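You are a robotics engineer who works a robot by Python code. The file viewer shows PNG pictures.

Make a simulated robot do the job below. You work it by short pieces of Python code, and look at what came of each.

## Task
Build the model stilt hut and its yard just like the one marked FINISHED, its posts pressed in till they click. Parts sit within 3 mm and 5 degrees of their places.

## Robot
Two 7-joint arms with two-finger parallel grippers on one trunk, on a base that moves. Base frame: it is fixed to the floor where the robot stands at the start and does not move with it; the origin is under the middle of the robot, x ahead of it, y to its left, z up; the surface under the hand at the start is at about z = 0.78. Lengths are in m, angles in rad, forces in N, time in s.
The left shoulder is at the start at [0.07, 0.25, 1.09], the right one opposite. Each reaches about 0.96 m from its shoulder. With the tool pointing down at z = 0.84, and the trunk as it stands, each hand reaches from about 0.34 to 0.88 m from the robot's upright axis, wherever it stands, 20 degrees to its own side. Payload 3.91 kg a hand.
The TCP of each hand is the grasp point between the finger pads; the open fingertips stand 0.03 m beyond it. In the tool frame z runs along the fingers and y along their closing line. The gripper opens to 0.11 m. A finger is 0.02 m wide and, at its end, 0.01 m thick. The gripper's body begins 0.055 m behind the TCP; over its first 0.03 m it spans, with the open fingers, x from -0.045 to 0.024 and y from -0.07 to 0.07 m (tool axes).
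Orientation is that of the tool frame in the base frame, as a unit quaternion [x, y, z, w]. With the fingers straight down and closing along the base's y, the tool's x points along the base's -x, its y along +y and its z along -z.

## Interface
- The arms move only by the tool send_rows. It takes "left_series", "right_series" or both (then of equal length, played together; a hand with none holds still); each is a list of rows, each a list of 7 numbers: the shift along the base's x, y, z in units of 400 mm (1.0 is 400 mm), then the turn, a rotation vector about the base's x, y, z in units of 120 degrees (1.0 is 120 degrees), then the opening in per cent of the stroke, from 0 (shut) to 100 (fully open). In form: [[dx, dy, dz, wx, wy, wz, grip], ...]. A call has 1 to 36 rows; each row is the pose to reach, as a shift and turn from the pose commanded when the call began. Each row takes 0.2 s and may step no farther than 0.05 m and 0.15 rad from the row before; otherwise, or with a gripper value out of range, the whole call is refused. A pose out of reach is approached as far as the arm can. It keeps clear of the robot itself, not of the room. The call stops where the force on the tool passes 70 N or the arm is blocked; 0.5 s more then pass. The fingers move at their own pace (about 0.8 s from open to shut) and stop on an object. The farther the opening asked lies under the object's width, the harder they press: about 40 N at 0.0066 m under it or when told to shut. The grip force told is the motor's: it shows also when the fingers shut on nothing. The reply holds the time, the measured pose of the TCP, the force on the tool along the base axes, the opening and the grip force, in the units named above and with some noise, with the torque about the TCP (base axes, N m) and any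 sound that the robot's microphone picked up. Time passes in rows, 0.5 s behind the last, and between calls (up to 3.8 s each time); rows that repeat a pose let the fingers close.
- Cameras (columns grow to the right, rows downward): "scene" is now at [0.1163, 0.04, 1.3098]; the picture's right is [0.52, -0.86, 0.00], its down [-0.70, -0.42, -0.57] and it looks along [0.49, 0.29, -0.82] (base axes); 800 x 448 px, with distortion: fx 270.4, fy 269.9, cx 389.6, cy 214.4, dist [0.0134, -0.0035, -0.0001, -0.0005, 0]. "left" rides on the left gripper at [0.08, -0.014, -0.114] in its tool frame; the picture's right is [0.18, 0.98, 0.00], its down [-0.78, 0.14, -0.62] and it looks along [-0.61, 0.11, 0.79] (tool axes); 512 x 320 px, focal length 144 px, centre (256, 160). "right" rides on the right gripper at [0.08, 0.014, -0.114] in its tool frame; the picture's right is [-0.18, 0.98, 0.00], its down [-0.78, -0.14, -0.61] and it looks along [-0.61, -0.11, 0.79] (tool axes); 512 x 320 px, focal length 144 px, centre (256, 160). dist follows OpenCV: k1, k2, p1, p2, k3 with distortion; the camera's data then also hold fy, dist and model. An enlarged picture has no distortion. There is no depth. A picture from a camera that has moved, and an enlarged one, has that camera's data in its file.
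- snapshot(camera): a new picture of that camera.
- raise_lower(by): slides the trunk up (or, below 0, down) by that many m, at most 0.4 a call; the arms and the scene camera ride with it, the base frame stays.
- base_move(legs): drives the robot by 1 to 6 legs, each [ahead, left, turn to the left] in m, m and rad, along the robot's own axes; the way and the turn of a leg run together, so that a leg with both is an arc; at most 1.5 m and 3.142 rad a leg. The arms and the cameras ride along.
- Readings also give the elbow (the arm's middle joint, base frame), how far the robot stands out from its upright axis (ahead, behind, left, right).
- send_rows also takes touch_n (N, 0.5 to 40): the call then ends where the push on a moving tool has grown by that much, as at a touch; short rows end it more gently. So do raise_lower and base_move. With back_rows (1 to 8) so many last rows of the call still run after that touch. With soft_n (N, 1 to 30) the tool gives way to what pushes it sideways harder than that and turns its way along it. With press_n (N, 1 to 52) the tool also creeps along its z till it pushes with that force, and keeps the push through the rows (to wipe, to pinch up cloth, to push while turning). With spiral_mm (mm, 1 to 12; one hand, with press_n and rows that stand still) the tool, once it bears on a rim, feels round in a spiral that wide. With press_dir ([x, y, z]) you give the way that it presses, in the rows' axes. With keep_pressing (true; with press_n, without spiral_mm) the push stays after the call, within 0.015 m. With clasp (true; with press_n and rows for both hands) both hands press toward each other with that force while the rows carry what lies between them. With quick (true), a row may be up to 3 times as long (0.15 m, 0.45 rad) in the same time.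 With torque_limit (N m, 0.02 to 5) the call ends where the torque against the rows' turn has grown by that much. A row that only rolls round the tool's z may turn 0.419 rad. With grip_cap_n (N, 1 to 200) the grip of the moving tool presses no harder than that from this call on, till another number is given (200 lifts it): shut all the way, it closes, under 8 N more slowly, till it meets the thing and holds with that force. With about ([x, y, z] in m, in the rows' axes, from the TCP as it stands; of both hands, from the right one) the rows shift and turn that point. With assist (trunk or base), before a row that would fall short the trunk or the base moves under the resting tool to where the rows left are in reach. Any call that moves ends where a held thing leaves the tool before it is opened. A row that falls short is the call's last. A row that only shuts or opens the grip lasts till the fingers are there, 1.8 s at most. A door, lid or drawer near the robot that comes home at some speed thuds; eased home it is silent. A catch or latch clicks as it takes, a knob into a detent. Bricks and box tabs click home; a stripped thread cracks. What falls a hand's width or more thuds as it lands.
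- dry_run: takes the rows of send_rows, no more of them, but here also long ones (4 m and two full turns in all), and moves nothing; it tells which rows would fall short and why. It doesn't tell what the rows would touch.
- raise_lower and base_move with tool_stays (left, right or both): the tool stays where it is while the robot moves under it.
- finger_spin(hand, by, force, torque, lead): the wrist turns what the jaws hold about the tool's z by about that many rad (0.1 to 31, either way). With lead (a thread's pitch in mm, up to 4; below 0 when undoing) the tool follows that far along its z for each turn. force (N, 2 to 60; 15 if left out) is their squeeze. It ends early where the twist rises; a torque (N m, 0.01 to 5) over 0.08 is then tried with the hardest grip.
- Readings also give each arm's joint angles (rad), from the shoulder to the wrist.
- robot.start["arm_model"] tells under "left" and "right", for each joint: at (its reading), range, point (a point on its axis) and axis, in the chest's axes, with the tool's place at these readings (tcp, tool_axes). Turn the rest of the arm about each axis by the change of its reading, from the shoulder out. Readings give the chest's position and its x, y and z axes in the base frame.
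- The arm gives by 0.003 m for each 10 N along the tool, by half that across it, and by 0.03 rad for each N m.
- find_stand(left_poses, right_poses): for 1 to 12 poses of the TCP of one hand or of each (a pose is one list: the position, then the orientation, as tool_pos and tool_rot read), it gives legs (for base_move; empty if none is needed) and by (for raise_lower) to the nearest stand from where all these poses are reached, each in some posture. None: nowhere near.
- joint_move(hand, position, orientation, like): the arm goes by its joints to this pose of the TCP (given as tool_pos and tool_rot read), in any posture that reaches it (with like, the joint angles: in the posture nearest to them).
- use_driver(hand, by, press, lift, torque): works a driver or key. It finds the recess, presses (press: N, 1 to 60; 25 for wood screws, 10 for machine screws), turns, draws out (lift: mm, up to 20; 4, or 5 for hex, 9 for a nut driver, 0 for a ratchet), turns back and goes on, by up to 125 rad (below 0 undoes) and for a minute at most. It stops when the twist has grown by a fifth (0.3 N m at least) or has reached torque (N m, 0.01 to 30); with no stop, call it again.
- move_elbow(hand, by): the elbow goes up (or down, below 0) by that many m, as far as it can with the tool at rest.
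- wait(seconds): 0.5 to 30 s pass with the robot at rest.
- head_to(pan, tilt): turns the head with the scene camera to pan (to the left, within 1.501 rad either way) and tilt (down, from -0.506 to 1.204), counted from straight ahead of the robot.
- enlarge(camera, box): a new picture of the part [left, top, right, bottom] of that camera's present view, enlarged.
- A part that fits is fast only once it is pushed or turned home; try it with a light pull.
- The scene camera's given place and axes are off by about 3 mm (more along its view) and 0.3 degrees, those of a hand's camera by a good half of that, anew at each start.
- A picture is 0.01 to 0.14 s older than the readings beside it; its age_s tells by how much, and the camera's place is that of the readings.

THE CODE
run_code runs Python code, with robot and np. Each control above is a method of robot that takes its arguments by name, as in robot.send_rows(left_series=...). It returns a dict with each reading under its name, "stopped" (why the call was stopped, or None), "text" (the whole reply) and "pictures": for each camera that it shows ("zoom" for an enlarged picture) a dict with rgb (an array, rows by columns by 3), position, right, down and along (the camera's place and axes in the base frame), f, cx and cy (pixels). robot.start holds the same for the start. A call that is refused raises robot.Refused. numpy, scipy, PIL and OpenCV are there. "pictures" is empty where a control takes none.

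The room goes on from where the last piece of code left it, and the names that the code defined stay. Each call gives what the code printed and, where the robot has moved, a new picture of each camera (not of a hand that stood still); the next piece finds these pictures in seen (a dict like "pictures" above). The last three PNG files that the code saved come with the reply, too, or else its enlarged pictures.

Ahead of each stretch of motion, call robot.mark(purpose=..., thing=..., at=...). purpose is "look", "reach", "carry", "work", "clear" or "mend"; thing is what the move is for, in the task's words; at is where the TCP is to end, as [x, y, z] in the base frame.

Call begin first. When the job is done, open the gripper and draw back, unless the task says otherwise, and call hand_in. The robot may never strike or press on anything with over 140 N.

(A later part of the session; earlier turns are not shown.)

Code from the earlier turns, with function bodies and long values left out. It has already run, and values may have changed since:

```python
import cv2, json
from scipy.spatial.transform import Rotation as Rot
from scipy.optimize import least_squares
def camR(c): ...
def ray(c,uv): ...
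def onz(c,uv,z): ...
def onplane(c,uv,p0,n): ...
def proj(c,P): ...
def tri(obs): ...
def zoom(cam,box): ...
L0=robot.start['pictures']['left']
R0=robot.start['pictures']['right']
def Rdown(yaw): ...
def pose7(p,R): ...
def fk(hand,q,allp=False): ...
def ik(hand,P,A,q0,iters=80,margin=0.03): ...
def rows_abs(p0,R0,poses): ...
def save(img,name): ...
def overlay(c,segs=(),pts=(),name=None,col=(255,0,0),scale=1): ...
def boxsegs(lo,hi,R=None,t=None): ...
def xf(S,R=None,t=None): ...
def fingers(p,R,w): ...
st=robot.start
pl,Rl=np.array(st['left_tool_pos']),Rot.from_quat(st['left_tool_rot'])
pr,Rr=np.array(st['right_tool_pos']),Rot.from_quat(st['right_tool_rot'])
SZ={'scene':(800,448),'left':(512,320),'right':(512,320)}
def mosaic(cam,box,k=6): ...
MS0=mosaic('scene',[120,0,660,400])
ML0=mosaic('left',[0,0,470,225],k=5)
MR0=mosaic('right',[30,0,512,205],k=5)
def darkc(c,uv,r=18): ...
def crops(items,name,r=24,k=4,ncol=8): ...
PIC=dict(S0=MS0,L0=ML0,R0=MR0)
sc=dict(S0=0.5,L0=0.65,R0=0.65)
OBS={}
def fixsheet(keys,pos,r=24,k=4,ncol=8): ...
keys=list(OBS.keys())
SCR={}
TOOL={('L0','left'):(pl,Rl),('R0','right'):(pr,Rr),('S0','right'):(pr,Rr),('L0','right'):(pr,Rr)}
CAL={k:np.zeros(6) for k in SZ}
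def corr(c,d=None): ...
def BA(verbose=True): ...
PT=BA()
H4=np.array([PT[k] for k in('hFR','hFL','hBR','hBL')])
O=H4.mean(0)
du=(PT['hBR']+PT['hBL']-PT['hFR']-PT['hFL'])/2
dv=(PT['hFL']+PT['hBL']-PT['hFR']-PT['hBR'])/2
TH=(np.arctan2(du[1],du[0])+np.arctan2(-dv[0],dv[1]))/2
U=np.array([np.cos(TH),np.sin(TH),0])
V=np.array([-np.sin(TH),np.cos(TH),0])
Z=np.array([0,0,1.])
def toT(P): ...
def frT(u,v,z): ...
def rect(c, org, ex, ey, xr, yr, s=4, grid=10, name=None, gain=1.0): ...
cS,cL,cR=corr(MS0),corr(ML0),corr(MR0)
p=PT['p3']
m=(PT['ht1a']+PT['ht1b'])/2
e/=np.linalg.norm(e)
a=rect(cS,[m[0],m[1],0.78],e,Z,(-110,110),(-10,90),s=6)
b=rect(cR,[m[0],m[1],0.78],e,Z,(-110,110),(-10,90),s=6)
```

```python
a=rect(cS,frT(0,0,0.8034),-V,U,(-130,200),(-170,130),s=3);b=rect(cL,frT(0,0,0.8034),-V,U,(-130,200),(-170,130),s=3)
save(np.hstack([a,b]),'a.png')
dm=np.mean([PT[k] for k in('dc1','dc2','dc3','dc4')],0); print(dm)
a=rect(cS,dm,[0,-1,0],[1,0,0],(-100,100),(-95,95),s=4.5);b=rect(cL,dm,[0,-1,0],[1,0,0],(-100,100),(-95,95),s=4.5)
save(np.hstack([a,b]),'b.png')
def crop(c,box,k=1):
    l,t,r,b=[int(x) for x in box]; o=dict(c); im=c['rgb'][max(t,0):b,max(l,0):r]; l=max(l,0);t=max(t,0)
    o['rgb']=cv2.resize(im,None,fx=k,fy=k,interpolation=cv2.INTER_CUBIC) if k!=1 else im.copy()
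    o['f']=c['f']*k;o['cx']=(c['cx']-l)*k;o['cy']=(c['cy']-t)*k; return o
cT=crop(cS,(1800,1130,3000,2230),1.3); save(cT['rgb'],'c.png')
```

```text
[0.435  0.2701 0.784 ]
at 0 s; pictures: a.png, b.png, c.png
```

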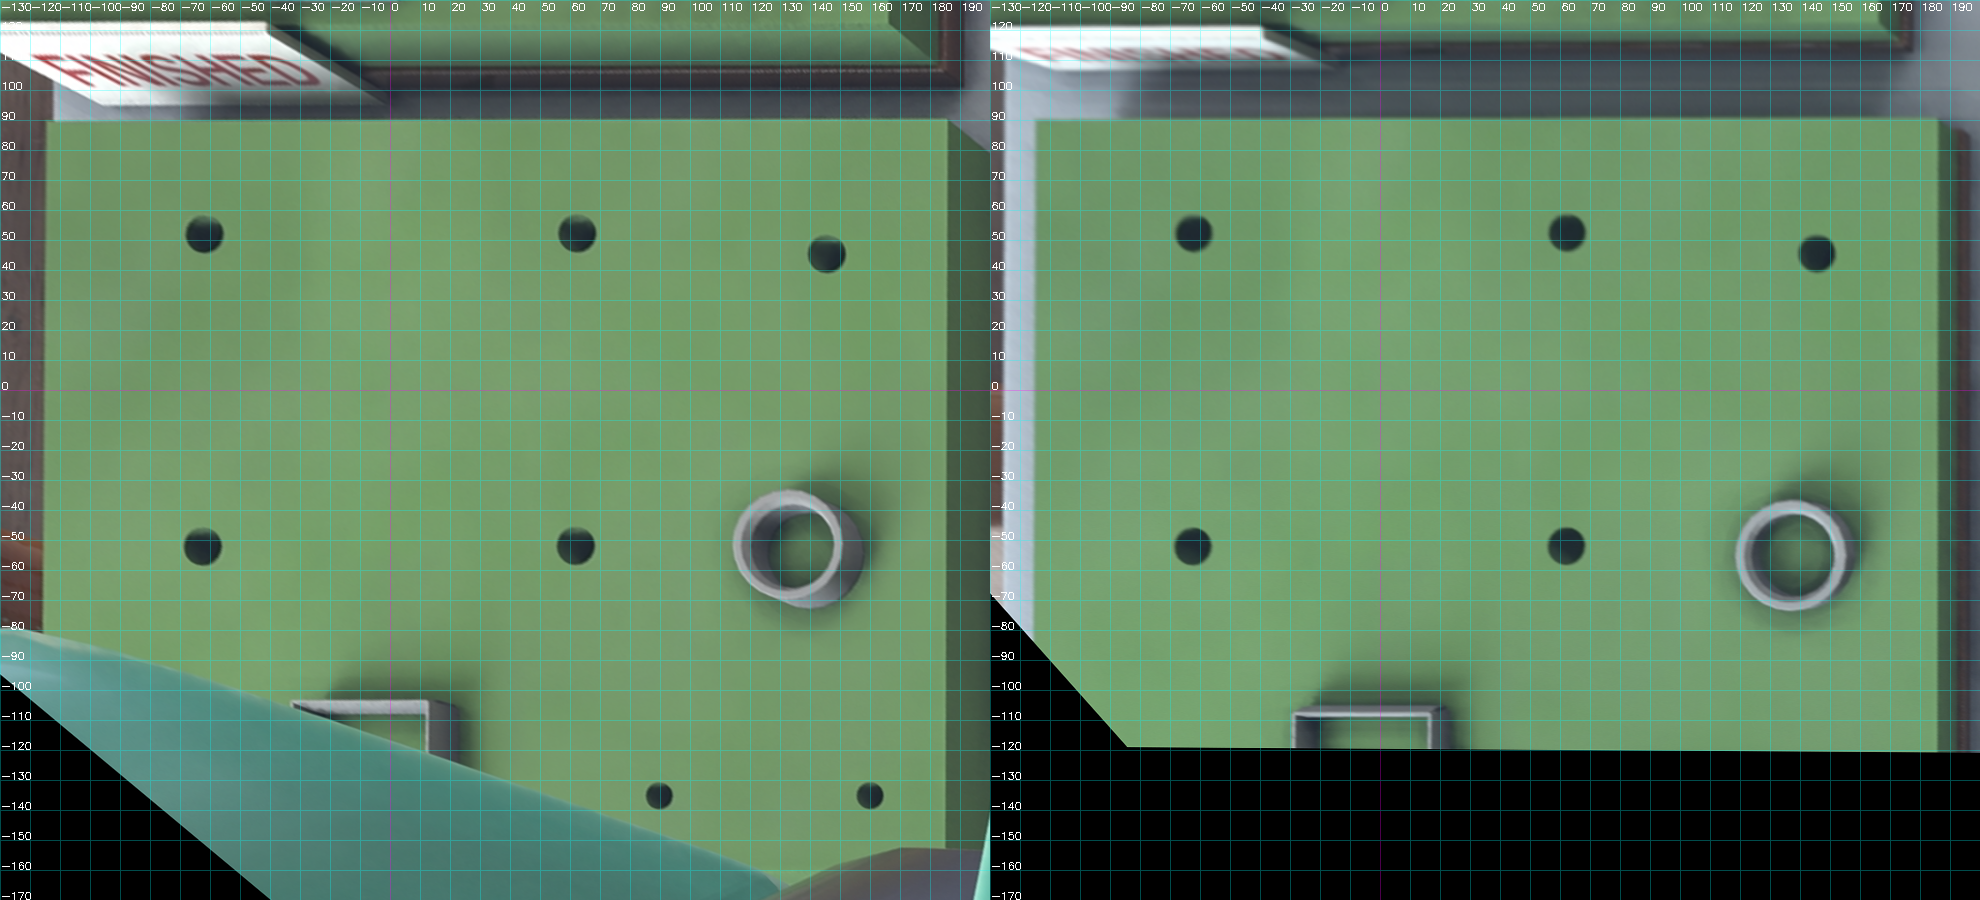

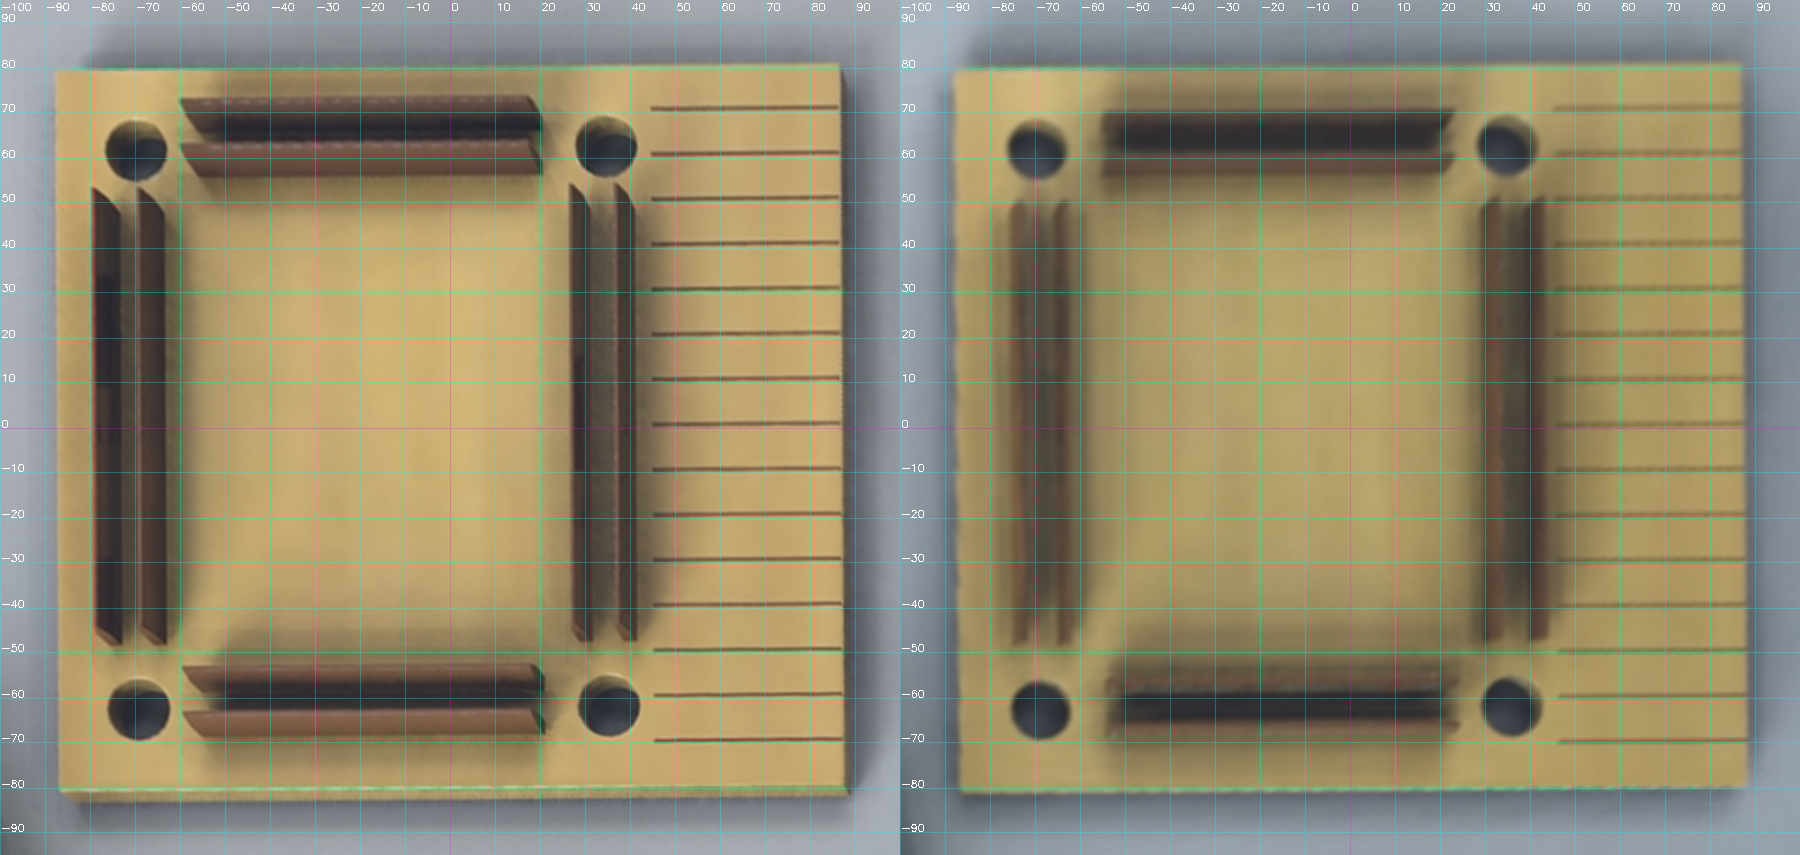

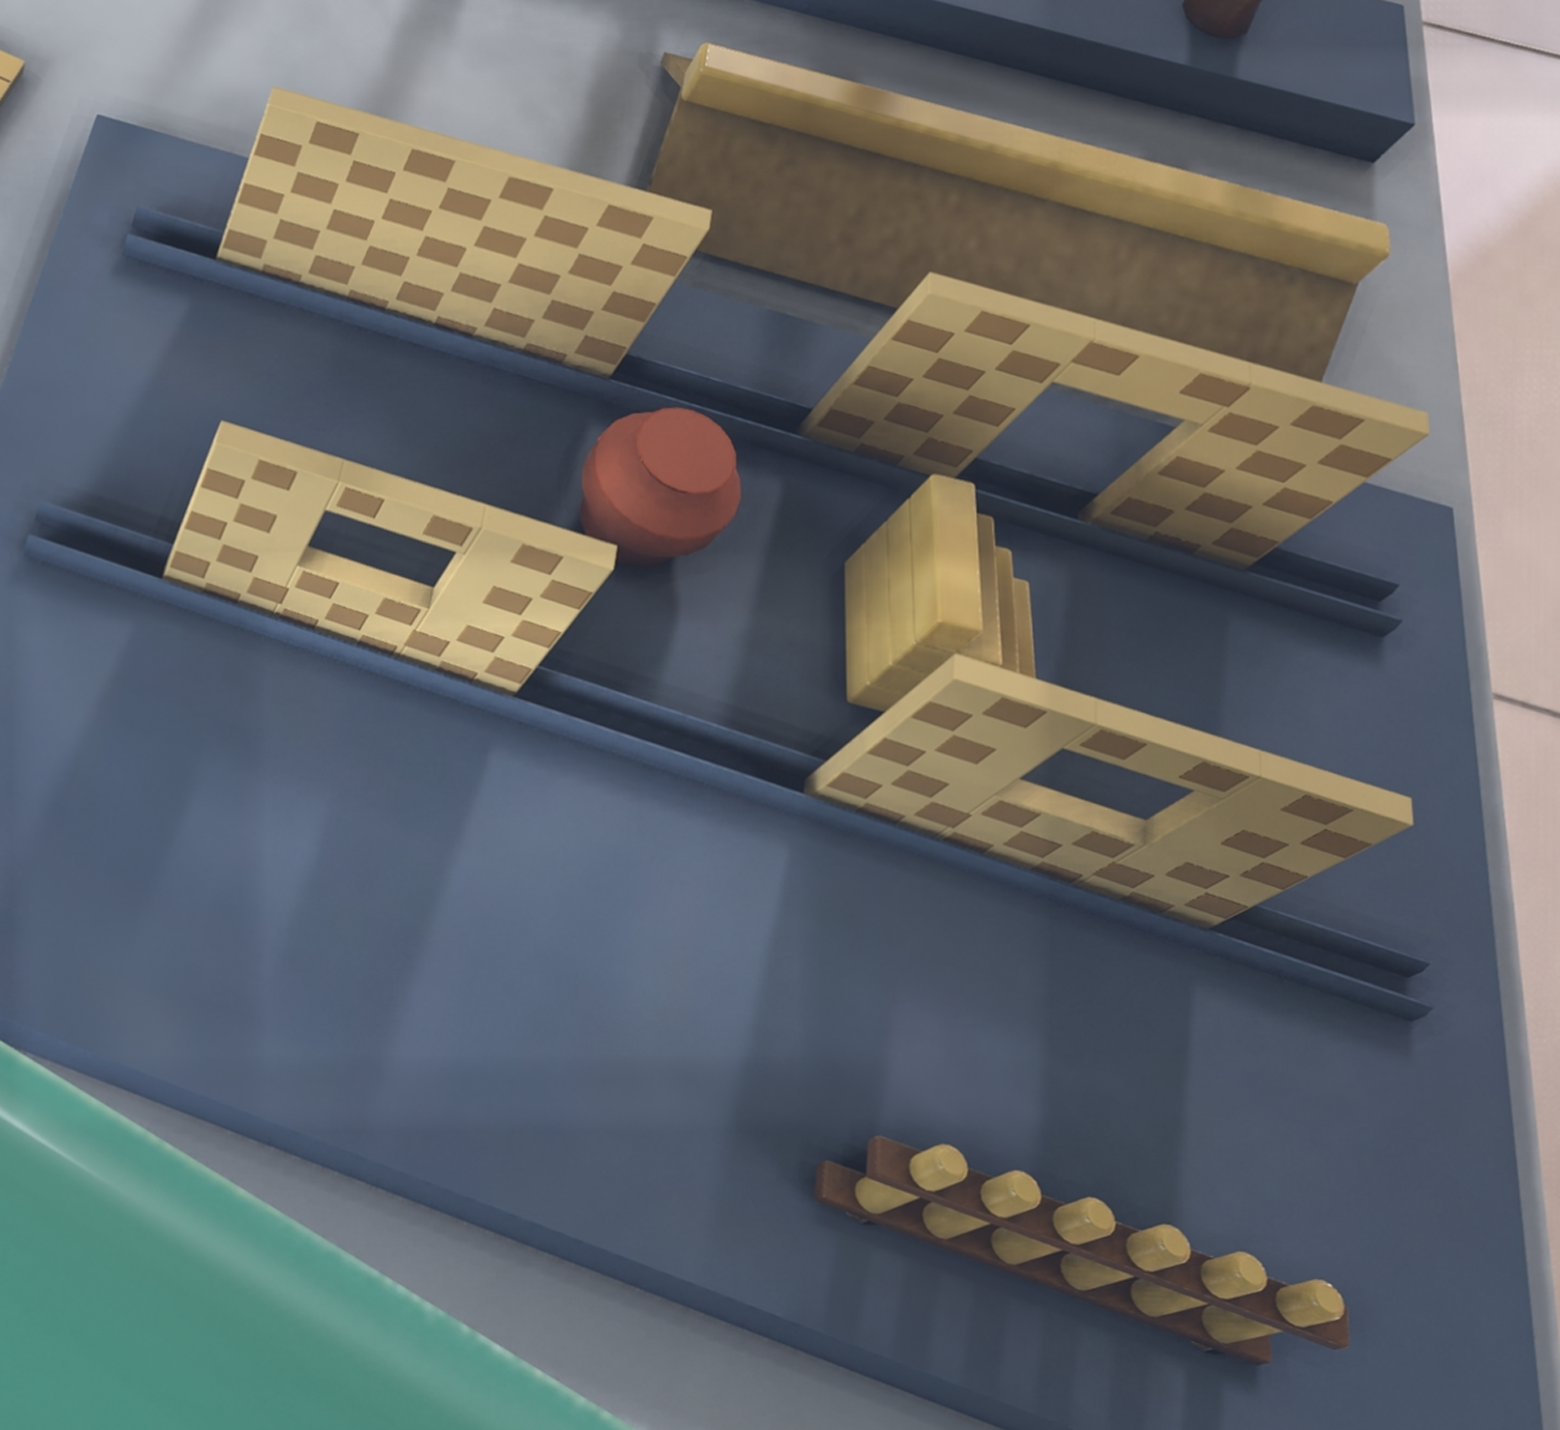

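```python
cTR=crop(cR,(0,0,1200,760),1.3); save(cTR['rgb'],'a.png')
cTL=crop(cL,(0,180,860,780),1.8); save(cTL['rgb'],'b.png')
cF=crop(cS,(280,0,1240,940),1.6); save(cF['rgb'],'c.png')
```

```text
at 0 s; pictures: a.png, b.png, c.png
```

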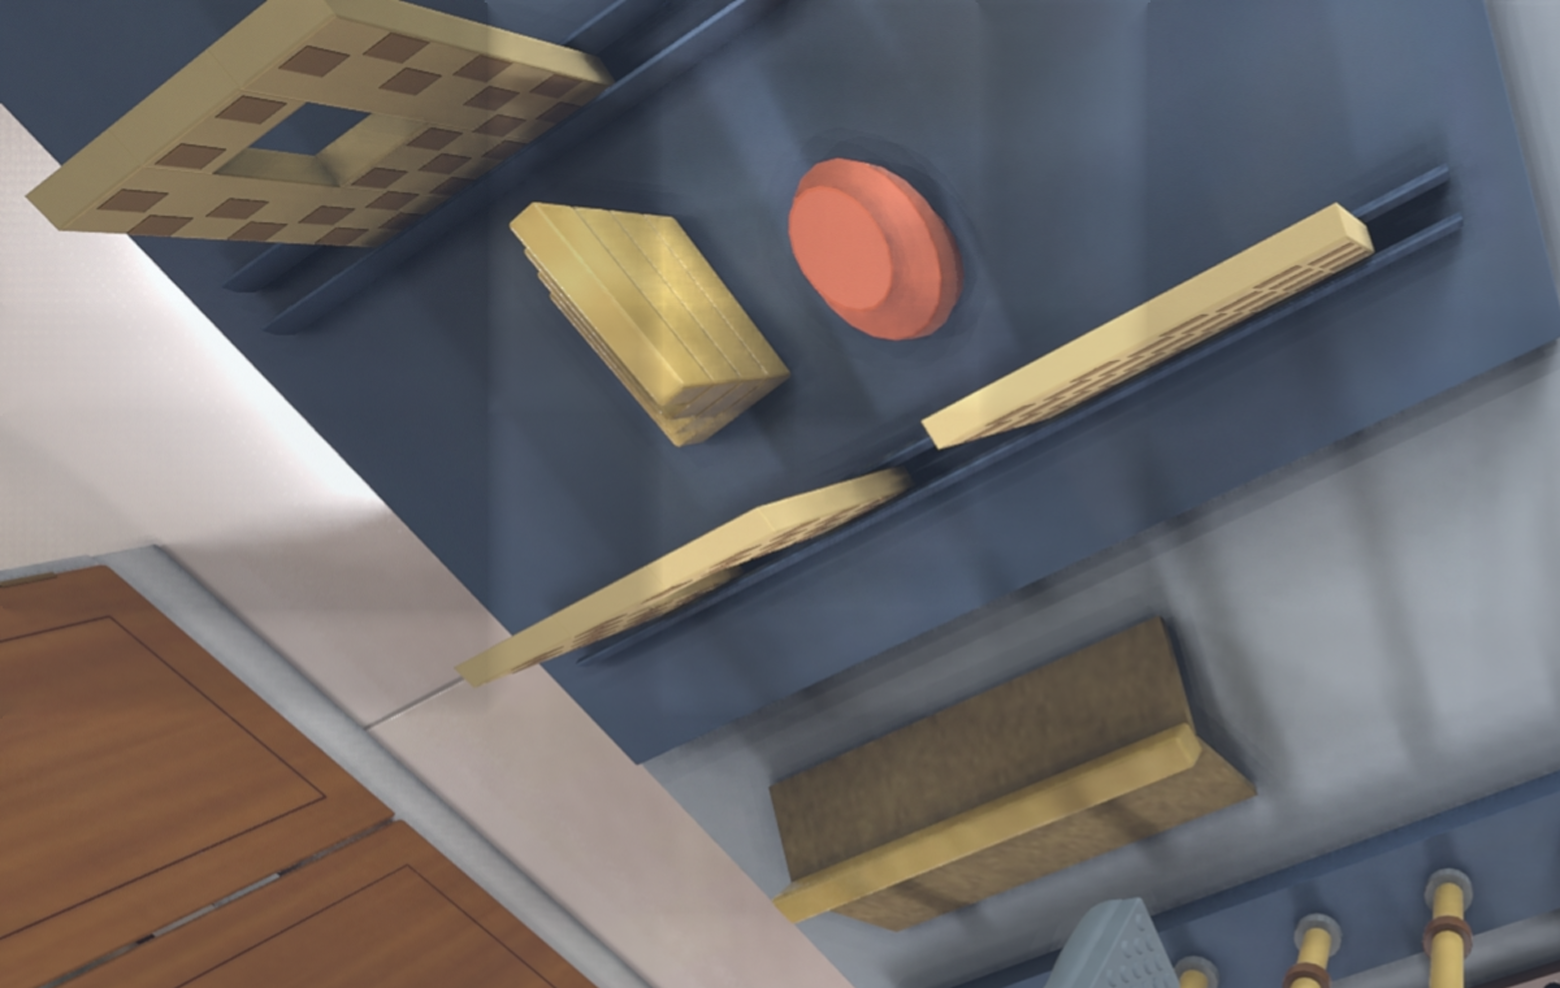

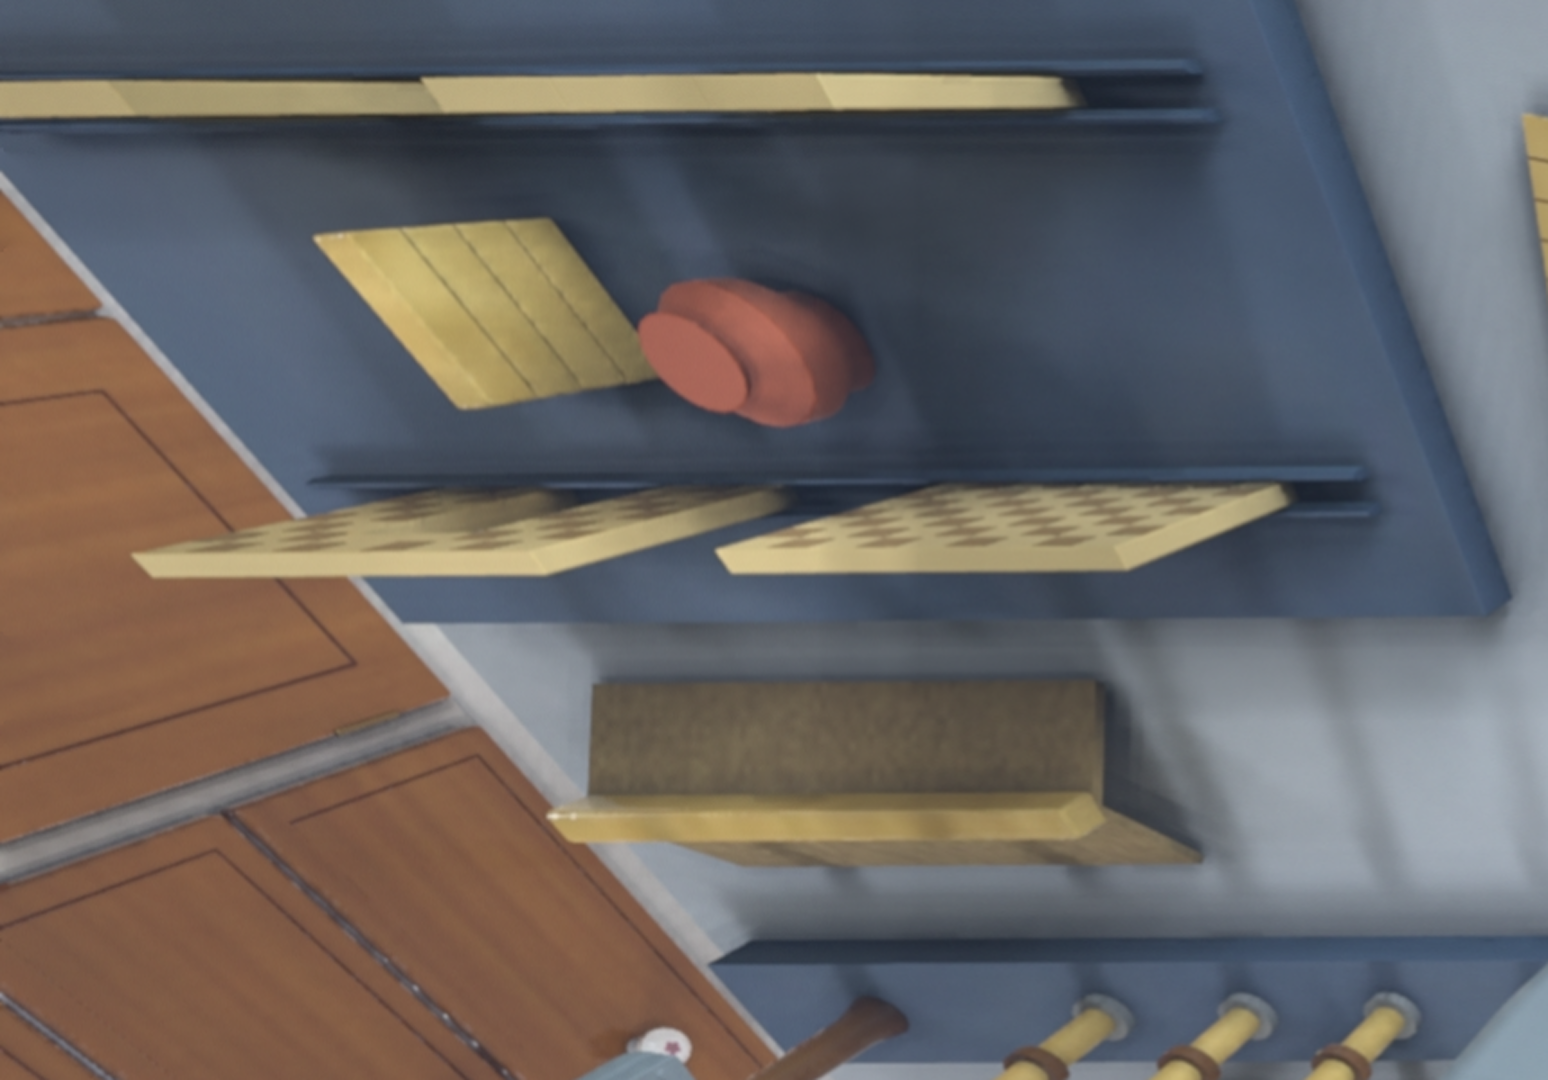

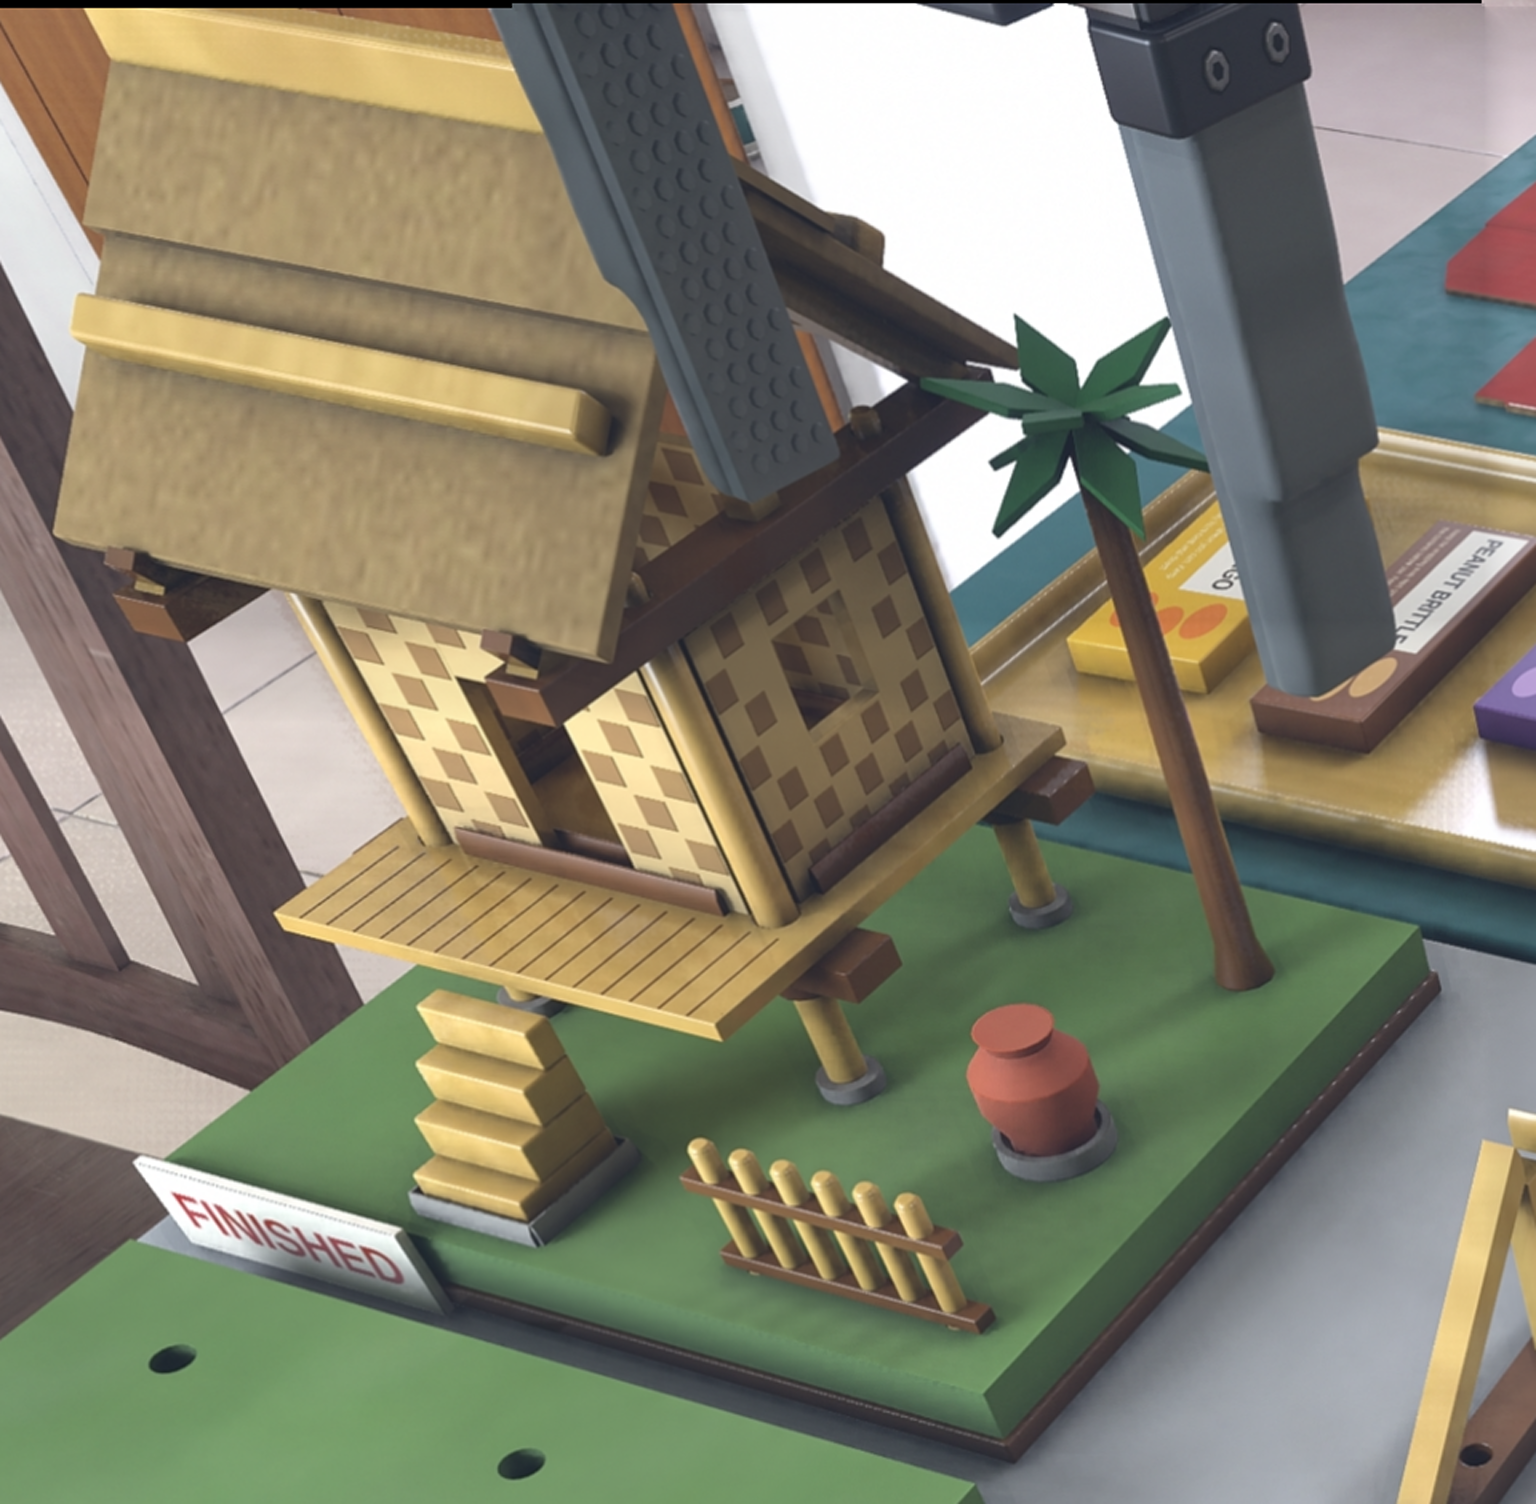

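```python
def T3(name,*obs):
    p,e=tri(obs); print(name,toT(p)*1000,e); return p
W={}
W['plain']=[T3('plain fl',(cT,(273,88)),(cTR,(1362,224)),(cTL,(1131,569))),T3('nl',(cT,(269,102)),(cTR,(1338,204)),(cTL,(1116,543))),T3('fr',(cT,(711,211)),(cTR,(938,449)),(cTL,(734,573))),T3('nr',(cT,(709,226)),(cTR,(922,421)),(cTL,(716,550)))]
W['door']=[T3('door fl',(cT,(932,272)),(cTR,(774,530)),(cTL,(550,575))),T3('nl',(cT,(924,287)),(cTR,(755,508)),(cTL,(530,551))),T3('fr',(cT,(1427,412)),(cTR,(476,686)),(cTL,(155,577))),T3('nr',(cT,(1429,433)),(cTR,(454,668)),(cTL,(132,553)))]
W['winA']=[T3('winA fl',(cT,(222,421)),(cTL,(833,108))),T3('nl',(cT,(214,442)),(cTL,(815,74))),T3('fr',(cT,(616,546)),(cTL,(441,112))),T3('nr',(cT,(615,570)),(cTL,(420,77)))]
W['winB']=[T3('winB fl',(cT,(957,654)),(cTR,(336,17)),(cTL,(135,116))),T3('nl',(cT,(949,677)),(cTL,(108,82))),T3('fr',(cT,(1411,798)),(cTR,(58,230))),T3('nr',(cT,(1412,826)),(cTR,(26,196)))]
ST=[T3('stairs top fl',(cT,(932,476)),(cTR,(685,385)),(cTL,(500,403))),T3('fr',(cT,(975,483)),(cTR,(663,408)),(cTL,(462,409))),T3('nr',(cT,(982,632)),(cTR,(510,224)),(cTL,(315,237))),T3('nl',(cT,(938,623)),(cTR,(531,203)),(cTL,(350,232))),T3('bot nl',(cT,(848,700)),(cTR,(672,216)),(cTL,(551,219))),T3('bot fl',(cT,(846,564)),(cTR,(790,375)))]
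JAR=T3('jar',(cT,(686,449)),(cTR,(840,247)),(cTL,(694,361)))
T3('ridge l',(cT,(708,52)),(cTR,(1187,750)),(cTL,(1074,824)));T3('ridge r',(cT,(1386,233)),(cTL,(563,828)))
T3('flap nl',(cTR,(1160,618)),(cTL,(1096,680)));T3('flap nr',(cTR,(769,787)),(cTL,(594,684)));T3('flap fl',(cT,(664,54)),(cTR,(1256,794)),(cTL,(1201,862)))
T3('tray fl',(cT,(98,115)),(cTR,(1557,340)),(cTL,(1484,615)))
cFL=crop(cL,(1480,500,2340,1120),1.8); save(cFL['rgb'],'a.png')
```

```text
plain fl [  55.7277 -681.4938  877.5956] [1.8, 2.0, 0.4]
nl [  50.4072 -683.1056  876.9889] [0.6, 0.4, 0.9]
fr [  56.6981 -792.9211  876.7554] [0.2, 0.3, 0.1]
nr [  50.7174 -792.3633  877.7933] [0.2, 0.1, 0.3]
door fl [  56.5788 -844.113   877.1285] [0.4, 0.5, 0.5]
nl [  50.6166 -842.8785  878.3974] [0.4, 0.8, 0.5]
fr [  56.7166 -953.135   877.2875] [0.3, 0.3, 0.0]
nr [  50.839  -953.4254  877.3266] [0.2, 0.3, 0.4]
winA fl [ -44.1485 -693.6352  877.9129] [0.2, 0.2]
nl [ -50.2086 -693.2141  878.1441] [0.2, 0.2]
fr [ -44.1029 -782.6109  878.3783] [0.4, 0.4]
nr [ -50.0419 -783.1019  877.6633] [0.1, 0.1]
winB fl [ -43.6554 -854.5488  877.3816] [0.1, 0.1, 0.1]
nl [ -49.8564 -853.1742  878.0997] [0.3, 0.3]
fr [ -43.7743 -943.5646  877.7884] [0.1, 0.1]
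nr [ -49.7588 -943.7154  877.2919] [0.1, 0.1]
stairs top fl [  19.6588 -859.2901  847.3234] [0.5, 0.4, 0.7]
fr [  21.0441 -868.8511  848.2622] [0.2, 0.3, 0.4]
nr [ -18.9209 -871.6613  848.8397] [0.2, 0.1, 0.1]
nl [ -19.8384 -862.7653  848.4059] [0.4, 0.7, 0.4]
bot nl [ -19.8639 -862.1946  800.1464] [0.2, 0.1, 0.2]
bot fl [  19.484  -859.7655  798.9606] [0.2, 0.2]
jar [  10.7174 -804.5454  840.6518] [0.4, 0.1, 0.4]
ridge l [ 157.8321 -799.4604  822.3922] [1.8, 0.9, 1.0]
ridge r [ 157.9062 -981.1805  823.8406] [0.9, 0.9]
flap nl [ 120.7811 -799.9883  780.2489] [0.4, 0.4]
flap nr [ 120.6966 -984.654   780.5068] [0.1, 0.1]
flap fl [ 193.2946 -799.0272  781.3061] [0.3, 0.4, 0.3]
tray fl [  93.5437 -639.4517  796.825 ] [1.5, 1.5, 0.4]
at 0 s; pictures: a.png
```

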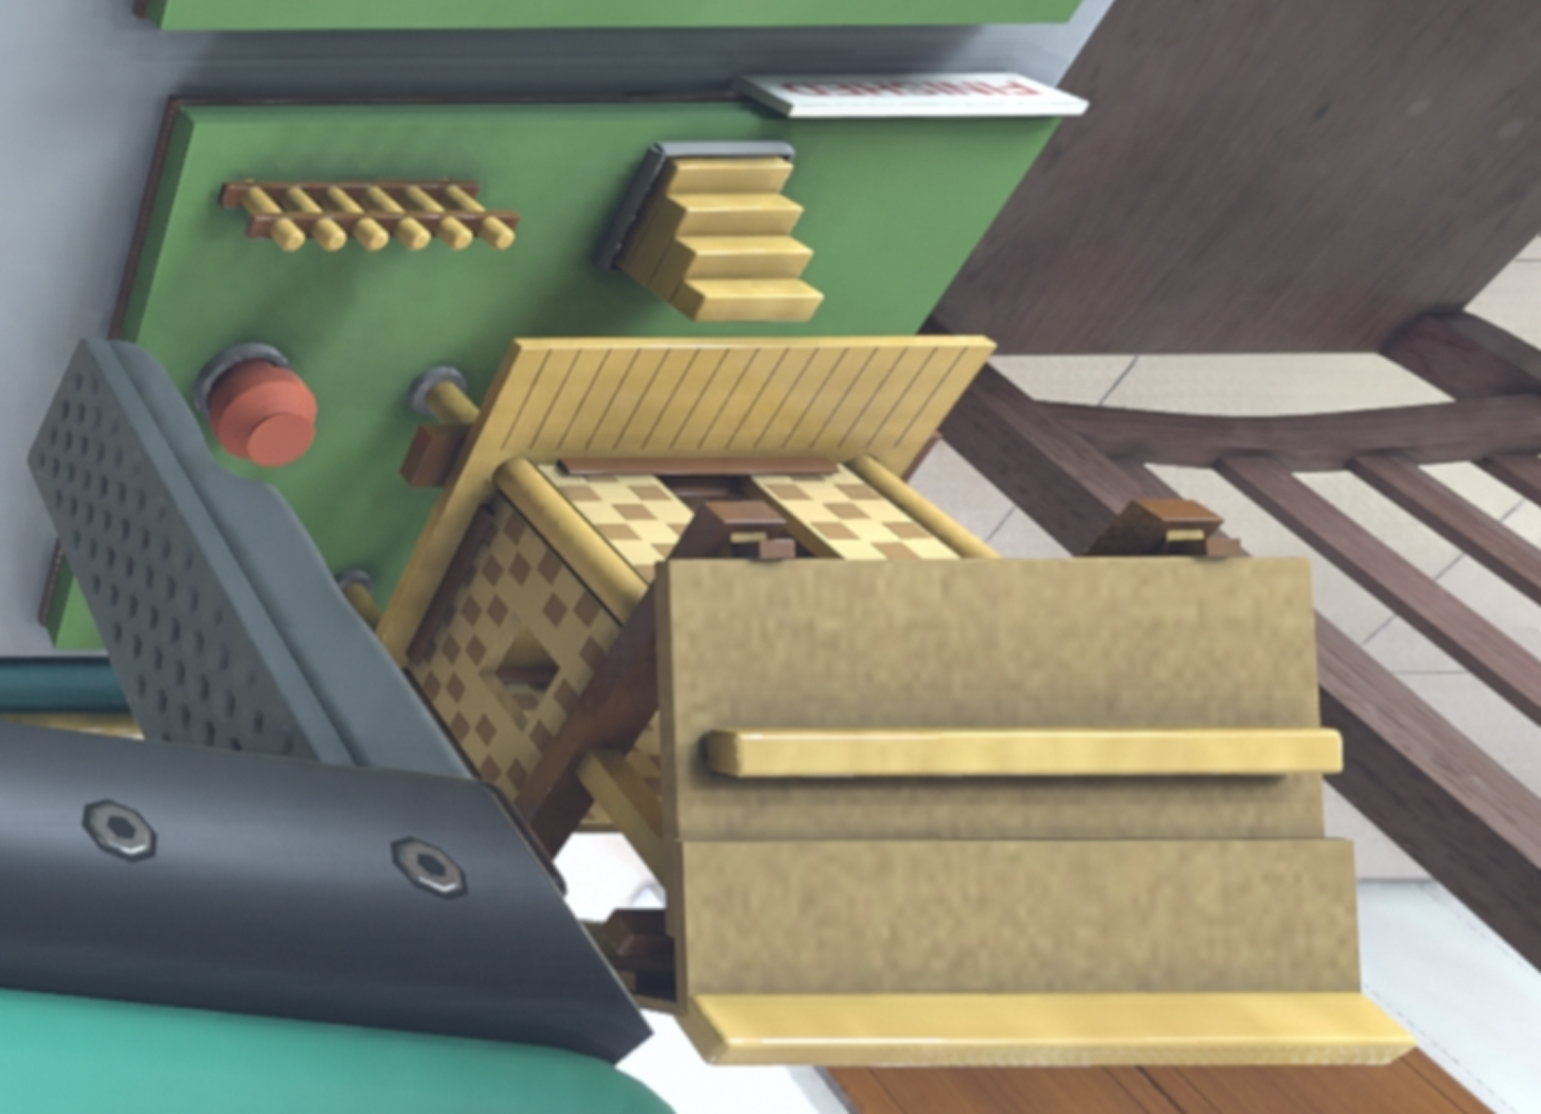

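```python
T3('fin deck FL',(cF,(275,912)),(cFL,(996,345)));T3('fin deck FR',(cF,(719,1029)),(cFL,(520,349)))
T3('fin base FR',(cF,(986,1391)),(cFL,(194,122)))
T3('fin roof low R',(cF,(598,655)),(cFL,(668,561)));T3('fin roof low L',(cF,(55,535)),(cFL,(1309,559)))
T3('fin bar top R lo',(cF,(571,432)),(cFL,(741,732)));T3('fin bar top R hi',(cF,(580,393)),(cFL,(743,776)))
T3('fin bar top L lo',(cF,(71,329)),(cFL,(1341,730)));T3('fin bar top L hi',(cF,(77,294)),(cFL,(1341,772)))
T3('fin cap flap L',(cF,(84,228)),(cFL,(1353,840)))
T3('fin ridge base L',(cF,(110,58)),(cFL,(1361,992)))
T3('fin tie R top right',(cF,(540,690)),(cFL,(720,525)));T3('fin tie L top right',(cF,(166,612)),(cFL,(1158,523)))
T3('fin jar',(cF,(1013,1027)),(cFL,(281,440)))
T3('fin stairs top L back',(cF,(437,990)),(cFL,(806,320)));T3('fin stairs top R front',(cF,(530,1036)),(cFL,(705,298)))
T3('fin fence top R',(cF,(908,1200)),(cFL,(289,238)));T3('fin fence top L',(cF,(701,1146)),(cFL,(501,236)))
T3('fin post foot FR',(cF,(850,1075)),(cFL,(440,392)))
T3('fin beam end top front',(cF,(851,975)),(cFL,(401,468)))
for k in ['ra','rb']:
    P4=[PT[k+str(i)] for i in (1,2,3)]
a=rect(cS,frT(-0.05,-0.298,0.789),-V,U,(-110,110),(-70,70),s=3.5);b=rect(cL,frT(-0.05,-0.298,0.789),-V,U,(-110,110),(-70,70),s=3.5)
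rbm=np.mean([PT['rb%d'%i] for i in(1,2,3,4)],0); e1=(PT['rb1']+PT['rb4']-PT['rb2']-PT['rb3']); e1[2]=0; e1/=np.linalg.norm(e1); e2=np.cross(Z,e1); print(toT(rbm),np.degrees(np.arctan2(e1[1],e1[0])))
c=rect(cS,rbm,e1,e2,(-110,110),(-70,70),s=3.5);d=rect(cR,rbm,e1,e2,(-110,110),(-70,70),s=3.5)
save(np.vstack([np.hstack([a,b]),np.hstack([c,d])]),'a.png')
cA=crop(cS,(660,1080,1240,1470),1.3);cB=crop(cS,(1330,730,1780,950),1.68)
cA2=crop(cL,(1180,30,1650,380),1.6);cB2=crop(cR,(1470,220,2000,700),1.4)
pad=lambda a,h,w: np.pad(a,((0,h-a.shape[0]),(0,w-a.shape[1]),(0,0)))
save(np.vstack([np.hstack([pad(cA['rgb'],580,770),pad(cA2['rgb'],580,770)]),np.hstack([pad(cB['rgb'],680,770),pad(cB2['rgb'],680,770)])]),'b.png')
```

```text
fin deck FL [179.2153  99.969  860.9657] [0.1, 0.1]
fin deck FR [181.8803 -57.6286 857.343 ] [0.2, 0.2]
fin base FR [ 121.6935 -167.7618  805.2741] [0.5, 0.5]
fin roof low R [190.5499 -69.3753 962.3849] [0.0, 0.0]
fin roof low L [191.5569 112.8853 961.2837] [0.0, 0.0]
fin bar top R lo [ 216.743   -63.6815 1003.8692] [0.4, 0.4]
fin bar top R hi [ 231.2835  -56.5841 1006.1866] [0.2, 0.2]
fin bar top L lo [ 213.8652   92.5242 1006.2134] [0.3, 0.3]
fin bar top L hi [ 230.1647  105.9294 1006.4472] [0.1, 0.1]
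fin cap flap L [ 251.5402  119.8493 1012.5754] [0.0, 0.0]
fin ridge base L [ 276.6097  109.3901 1044.2304] [0.2, 0.2]
fin tie R top right [184.6895 -50.7907 952.8892] [0.6, 0.6]
fin tie L top right [189.1554  82.4011 947.1852] [0.5, 0.5]
fin jar [ 228.2326 -120.3081  843.7928] [0.1, 0.1]
fin stairs top L back [173.7689  39.7101 852.2987] [0.5, 0.5]
fin stairs top R front [166.7323   2.1254 850.2922] [0.3, 0.3]
fin fence top R [ 145.1802 -144.2338  847.4464] [0.1, 0.1]
fin fence top L [145.2451 -73.7558 846.7703] [0.2, 0.2]
fin post foot FR [230.7983 -41.9735 806.5238] [0.4, 0.4]
fin beam end top front [228.57   -74.391  853.3421] [6.7, 6.7]
[ 0.2708 -0.4327  0.7878] -60.6760378022026
at 0 s; pictures: a.png, b.png
```

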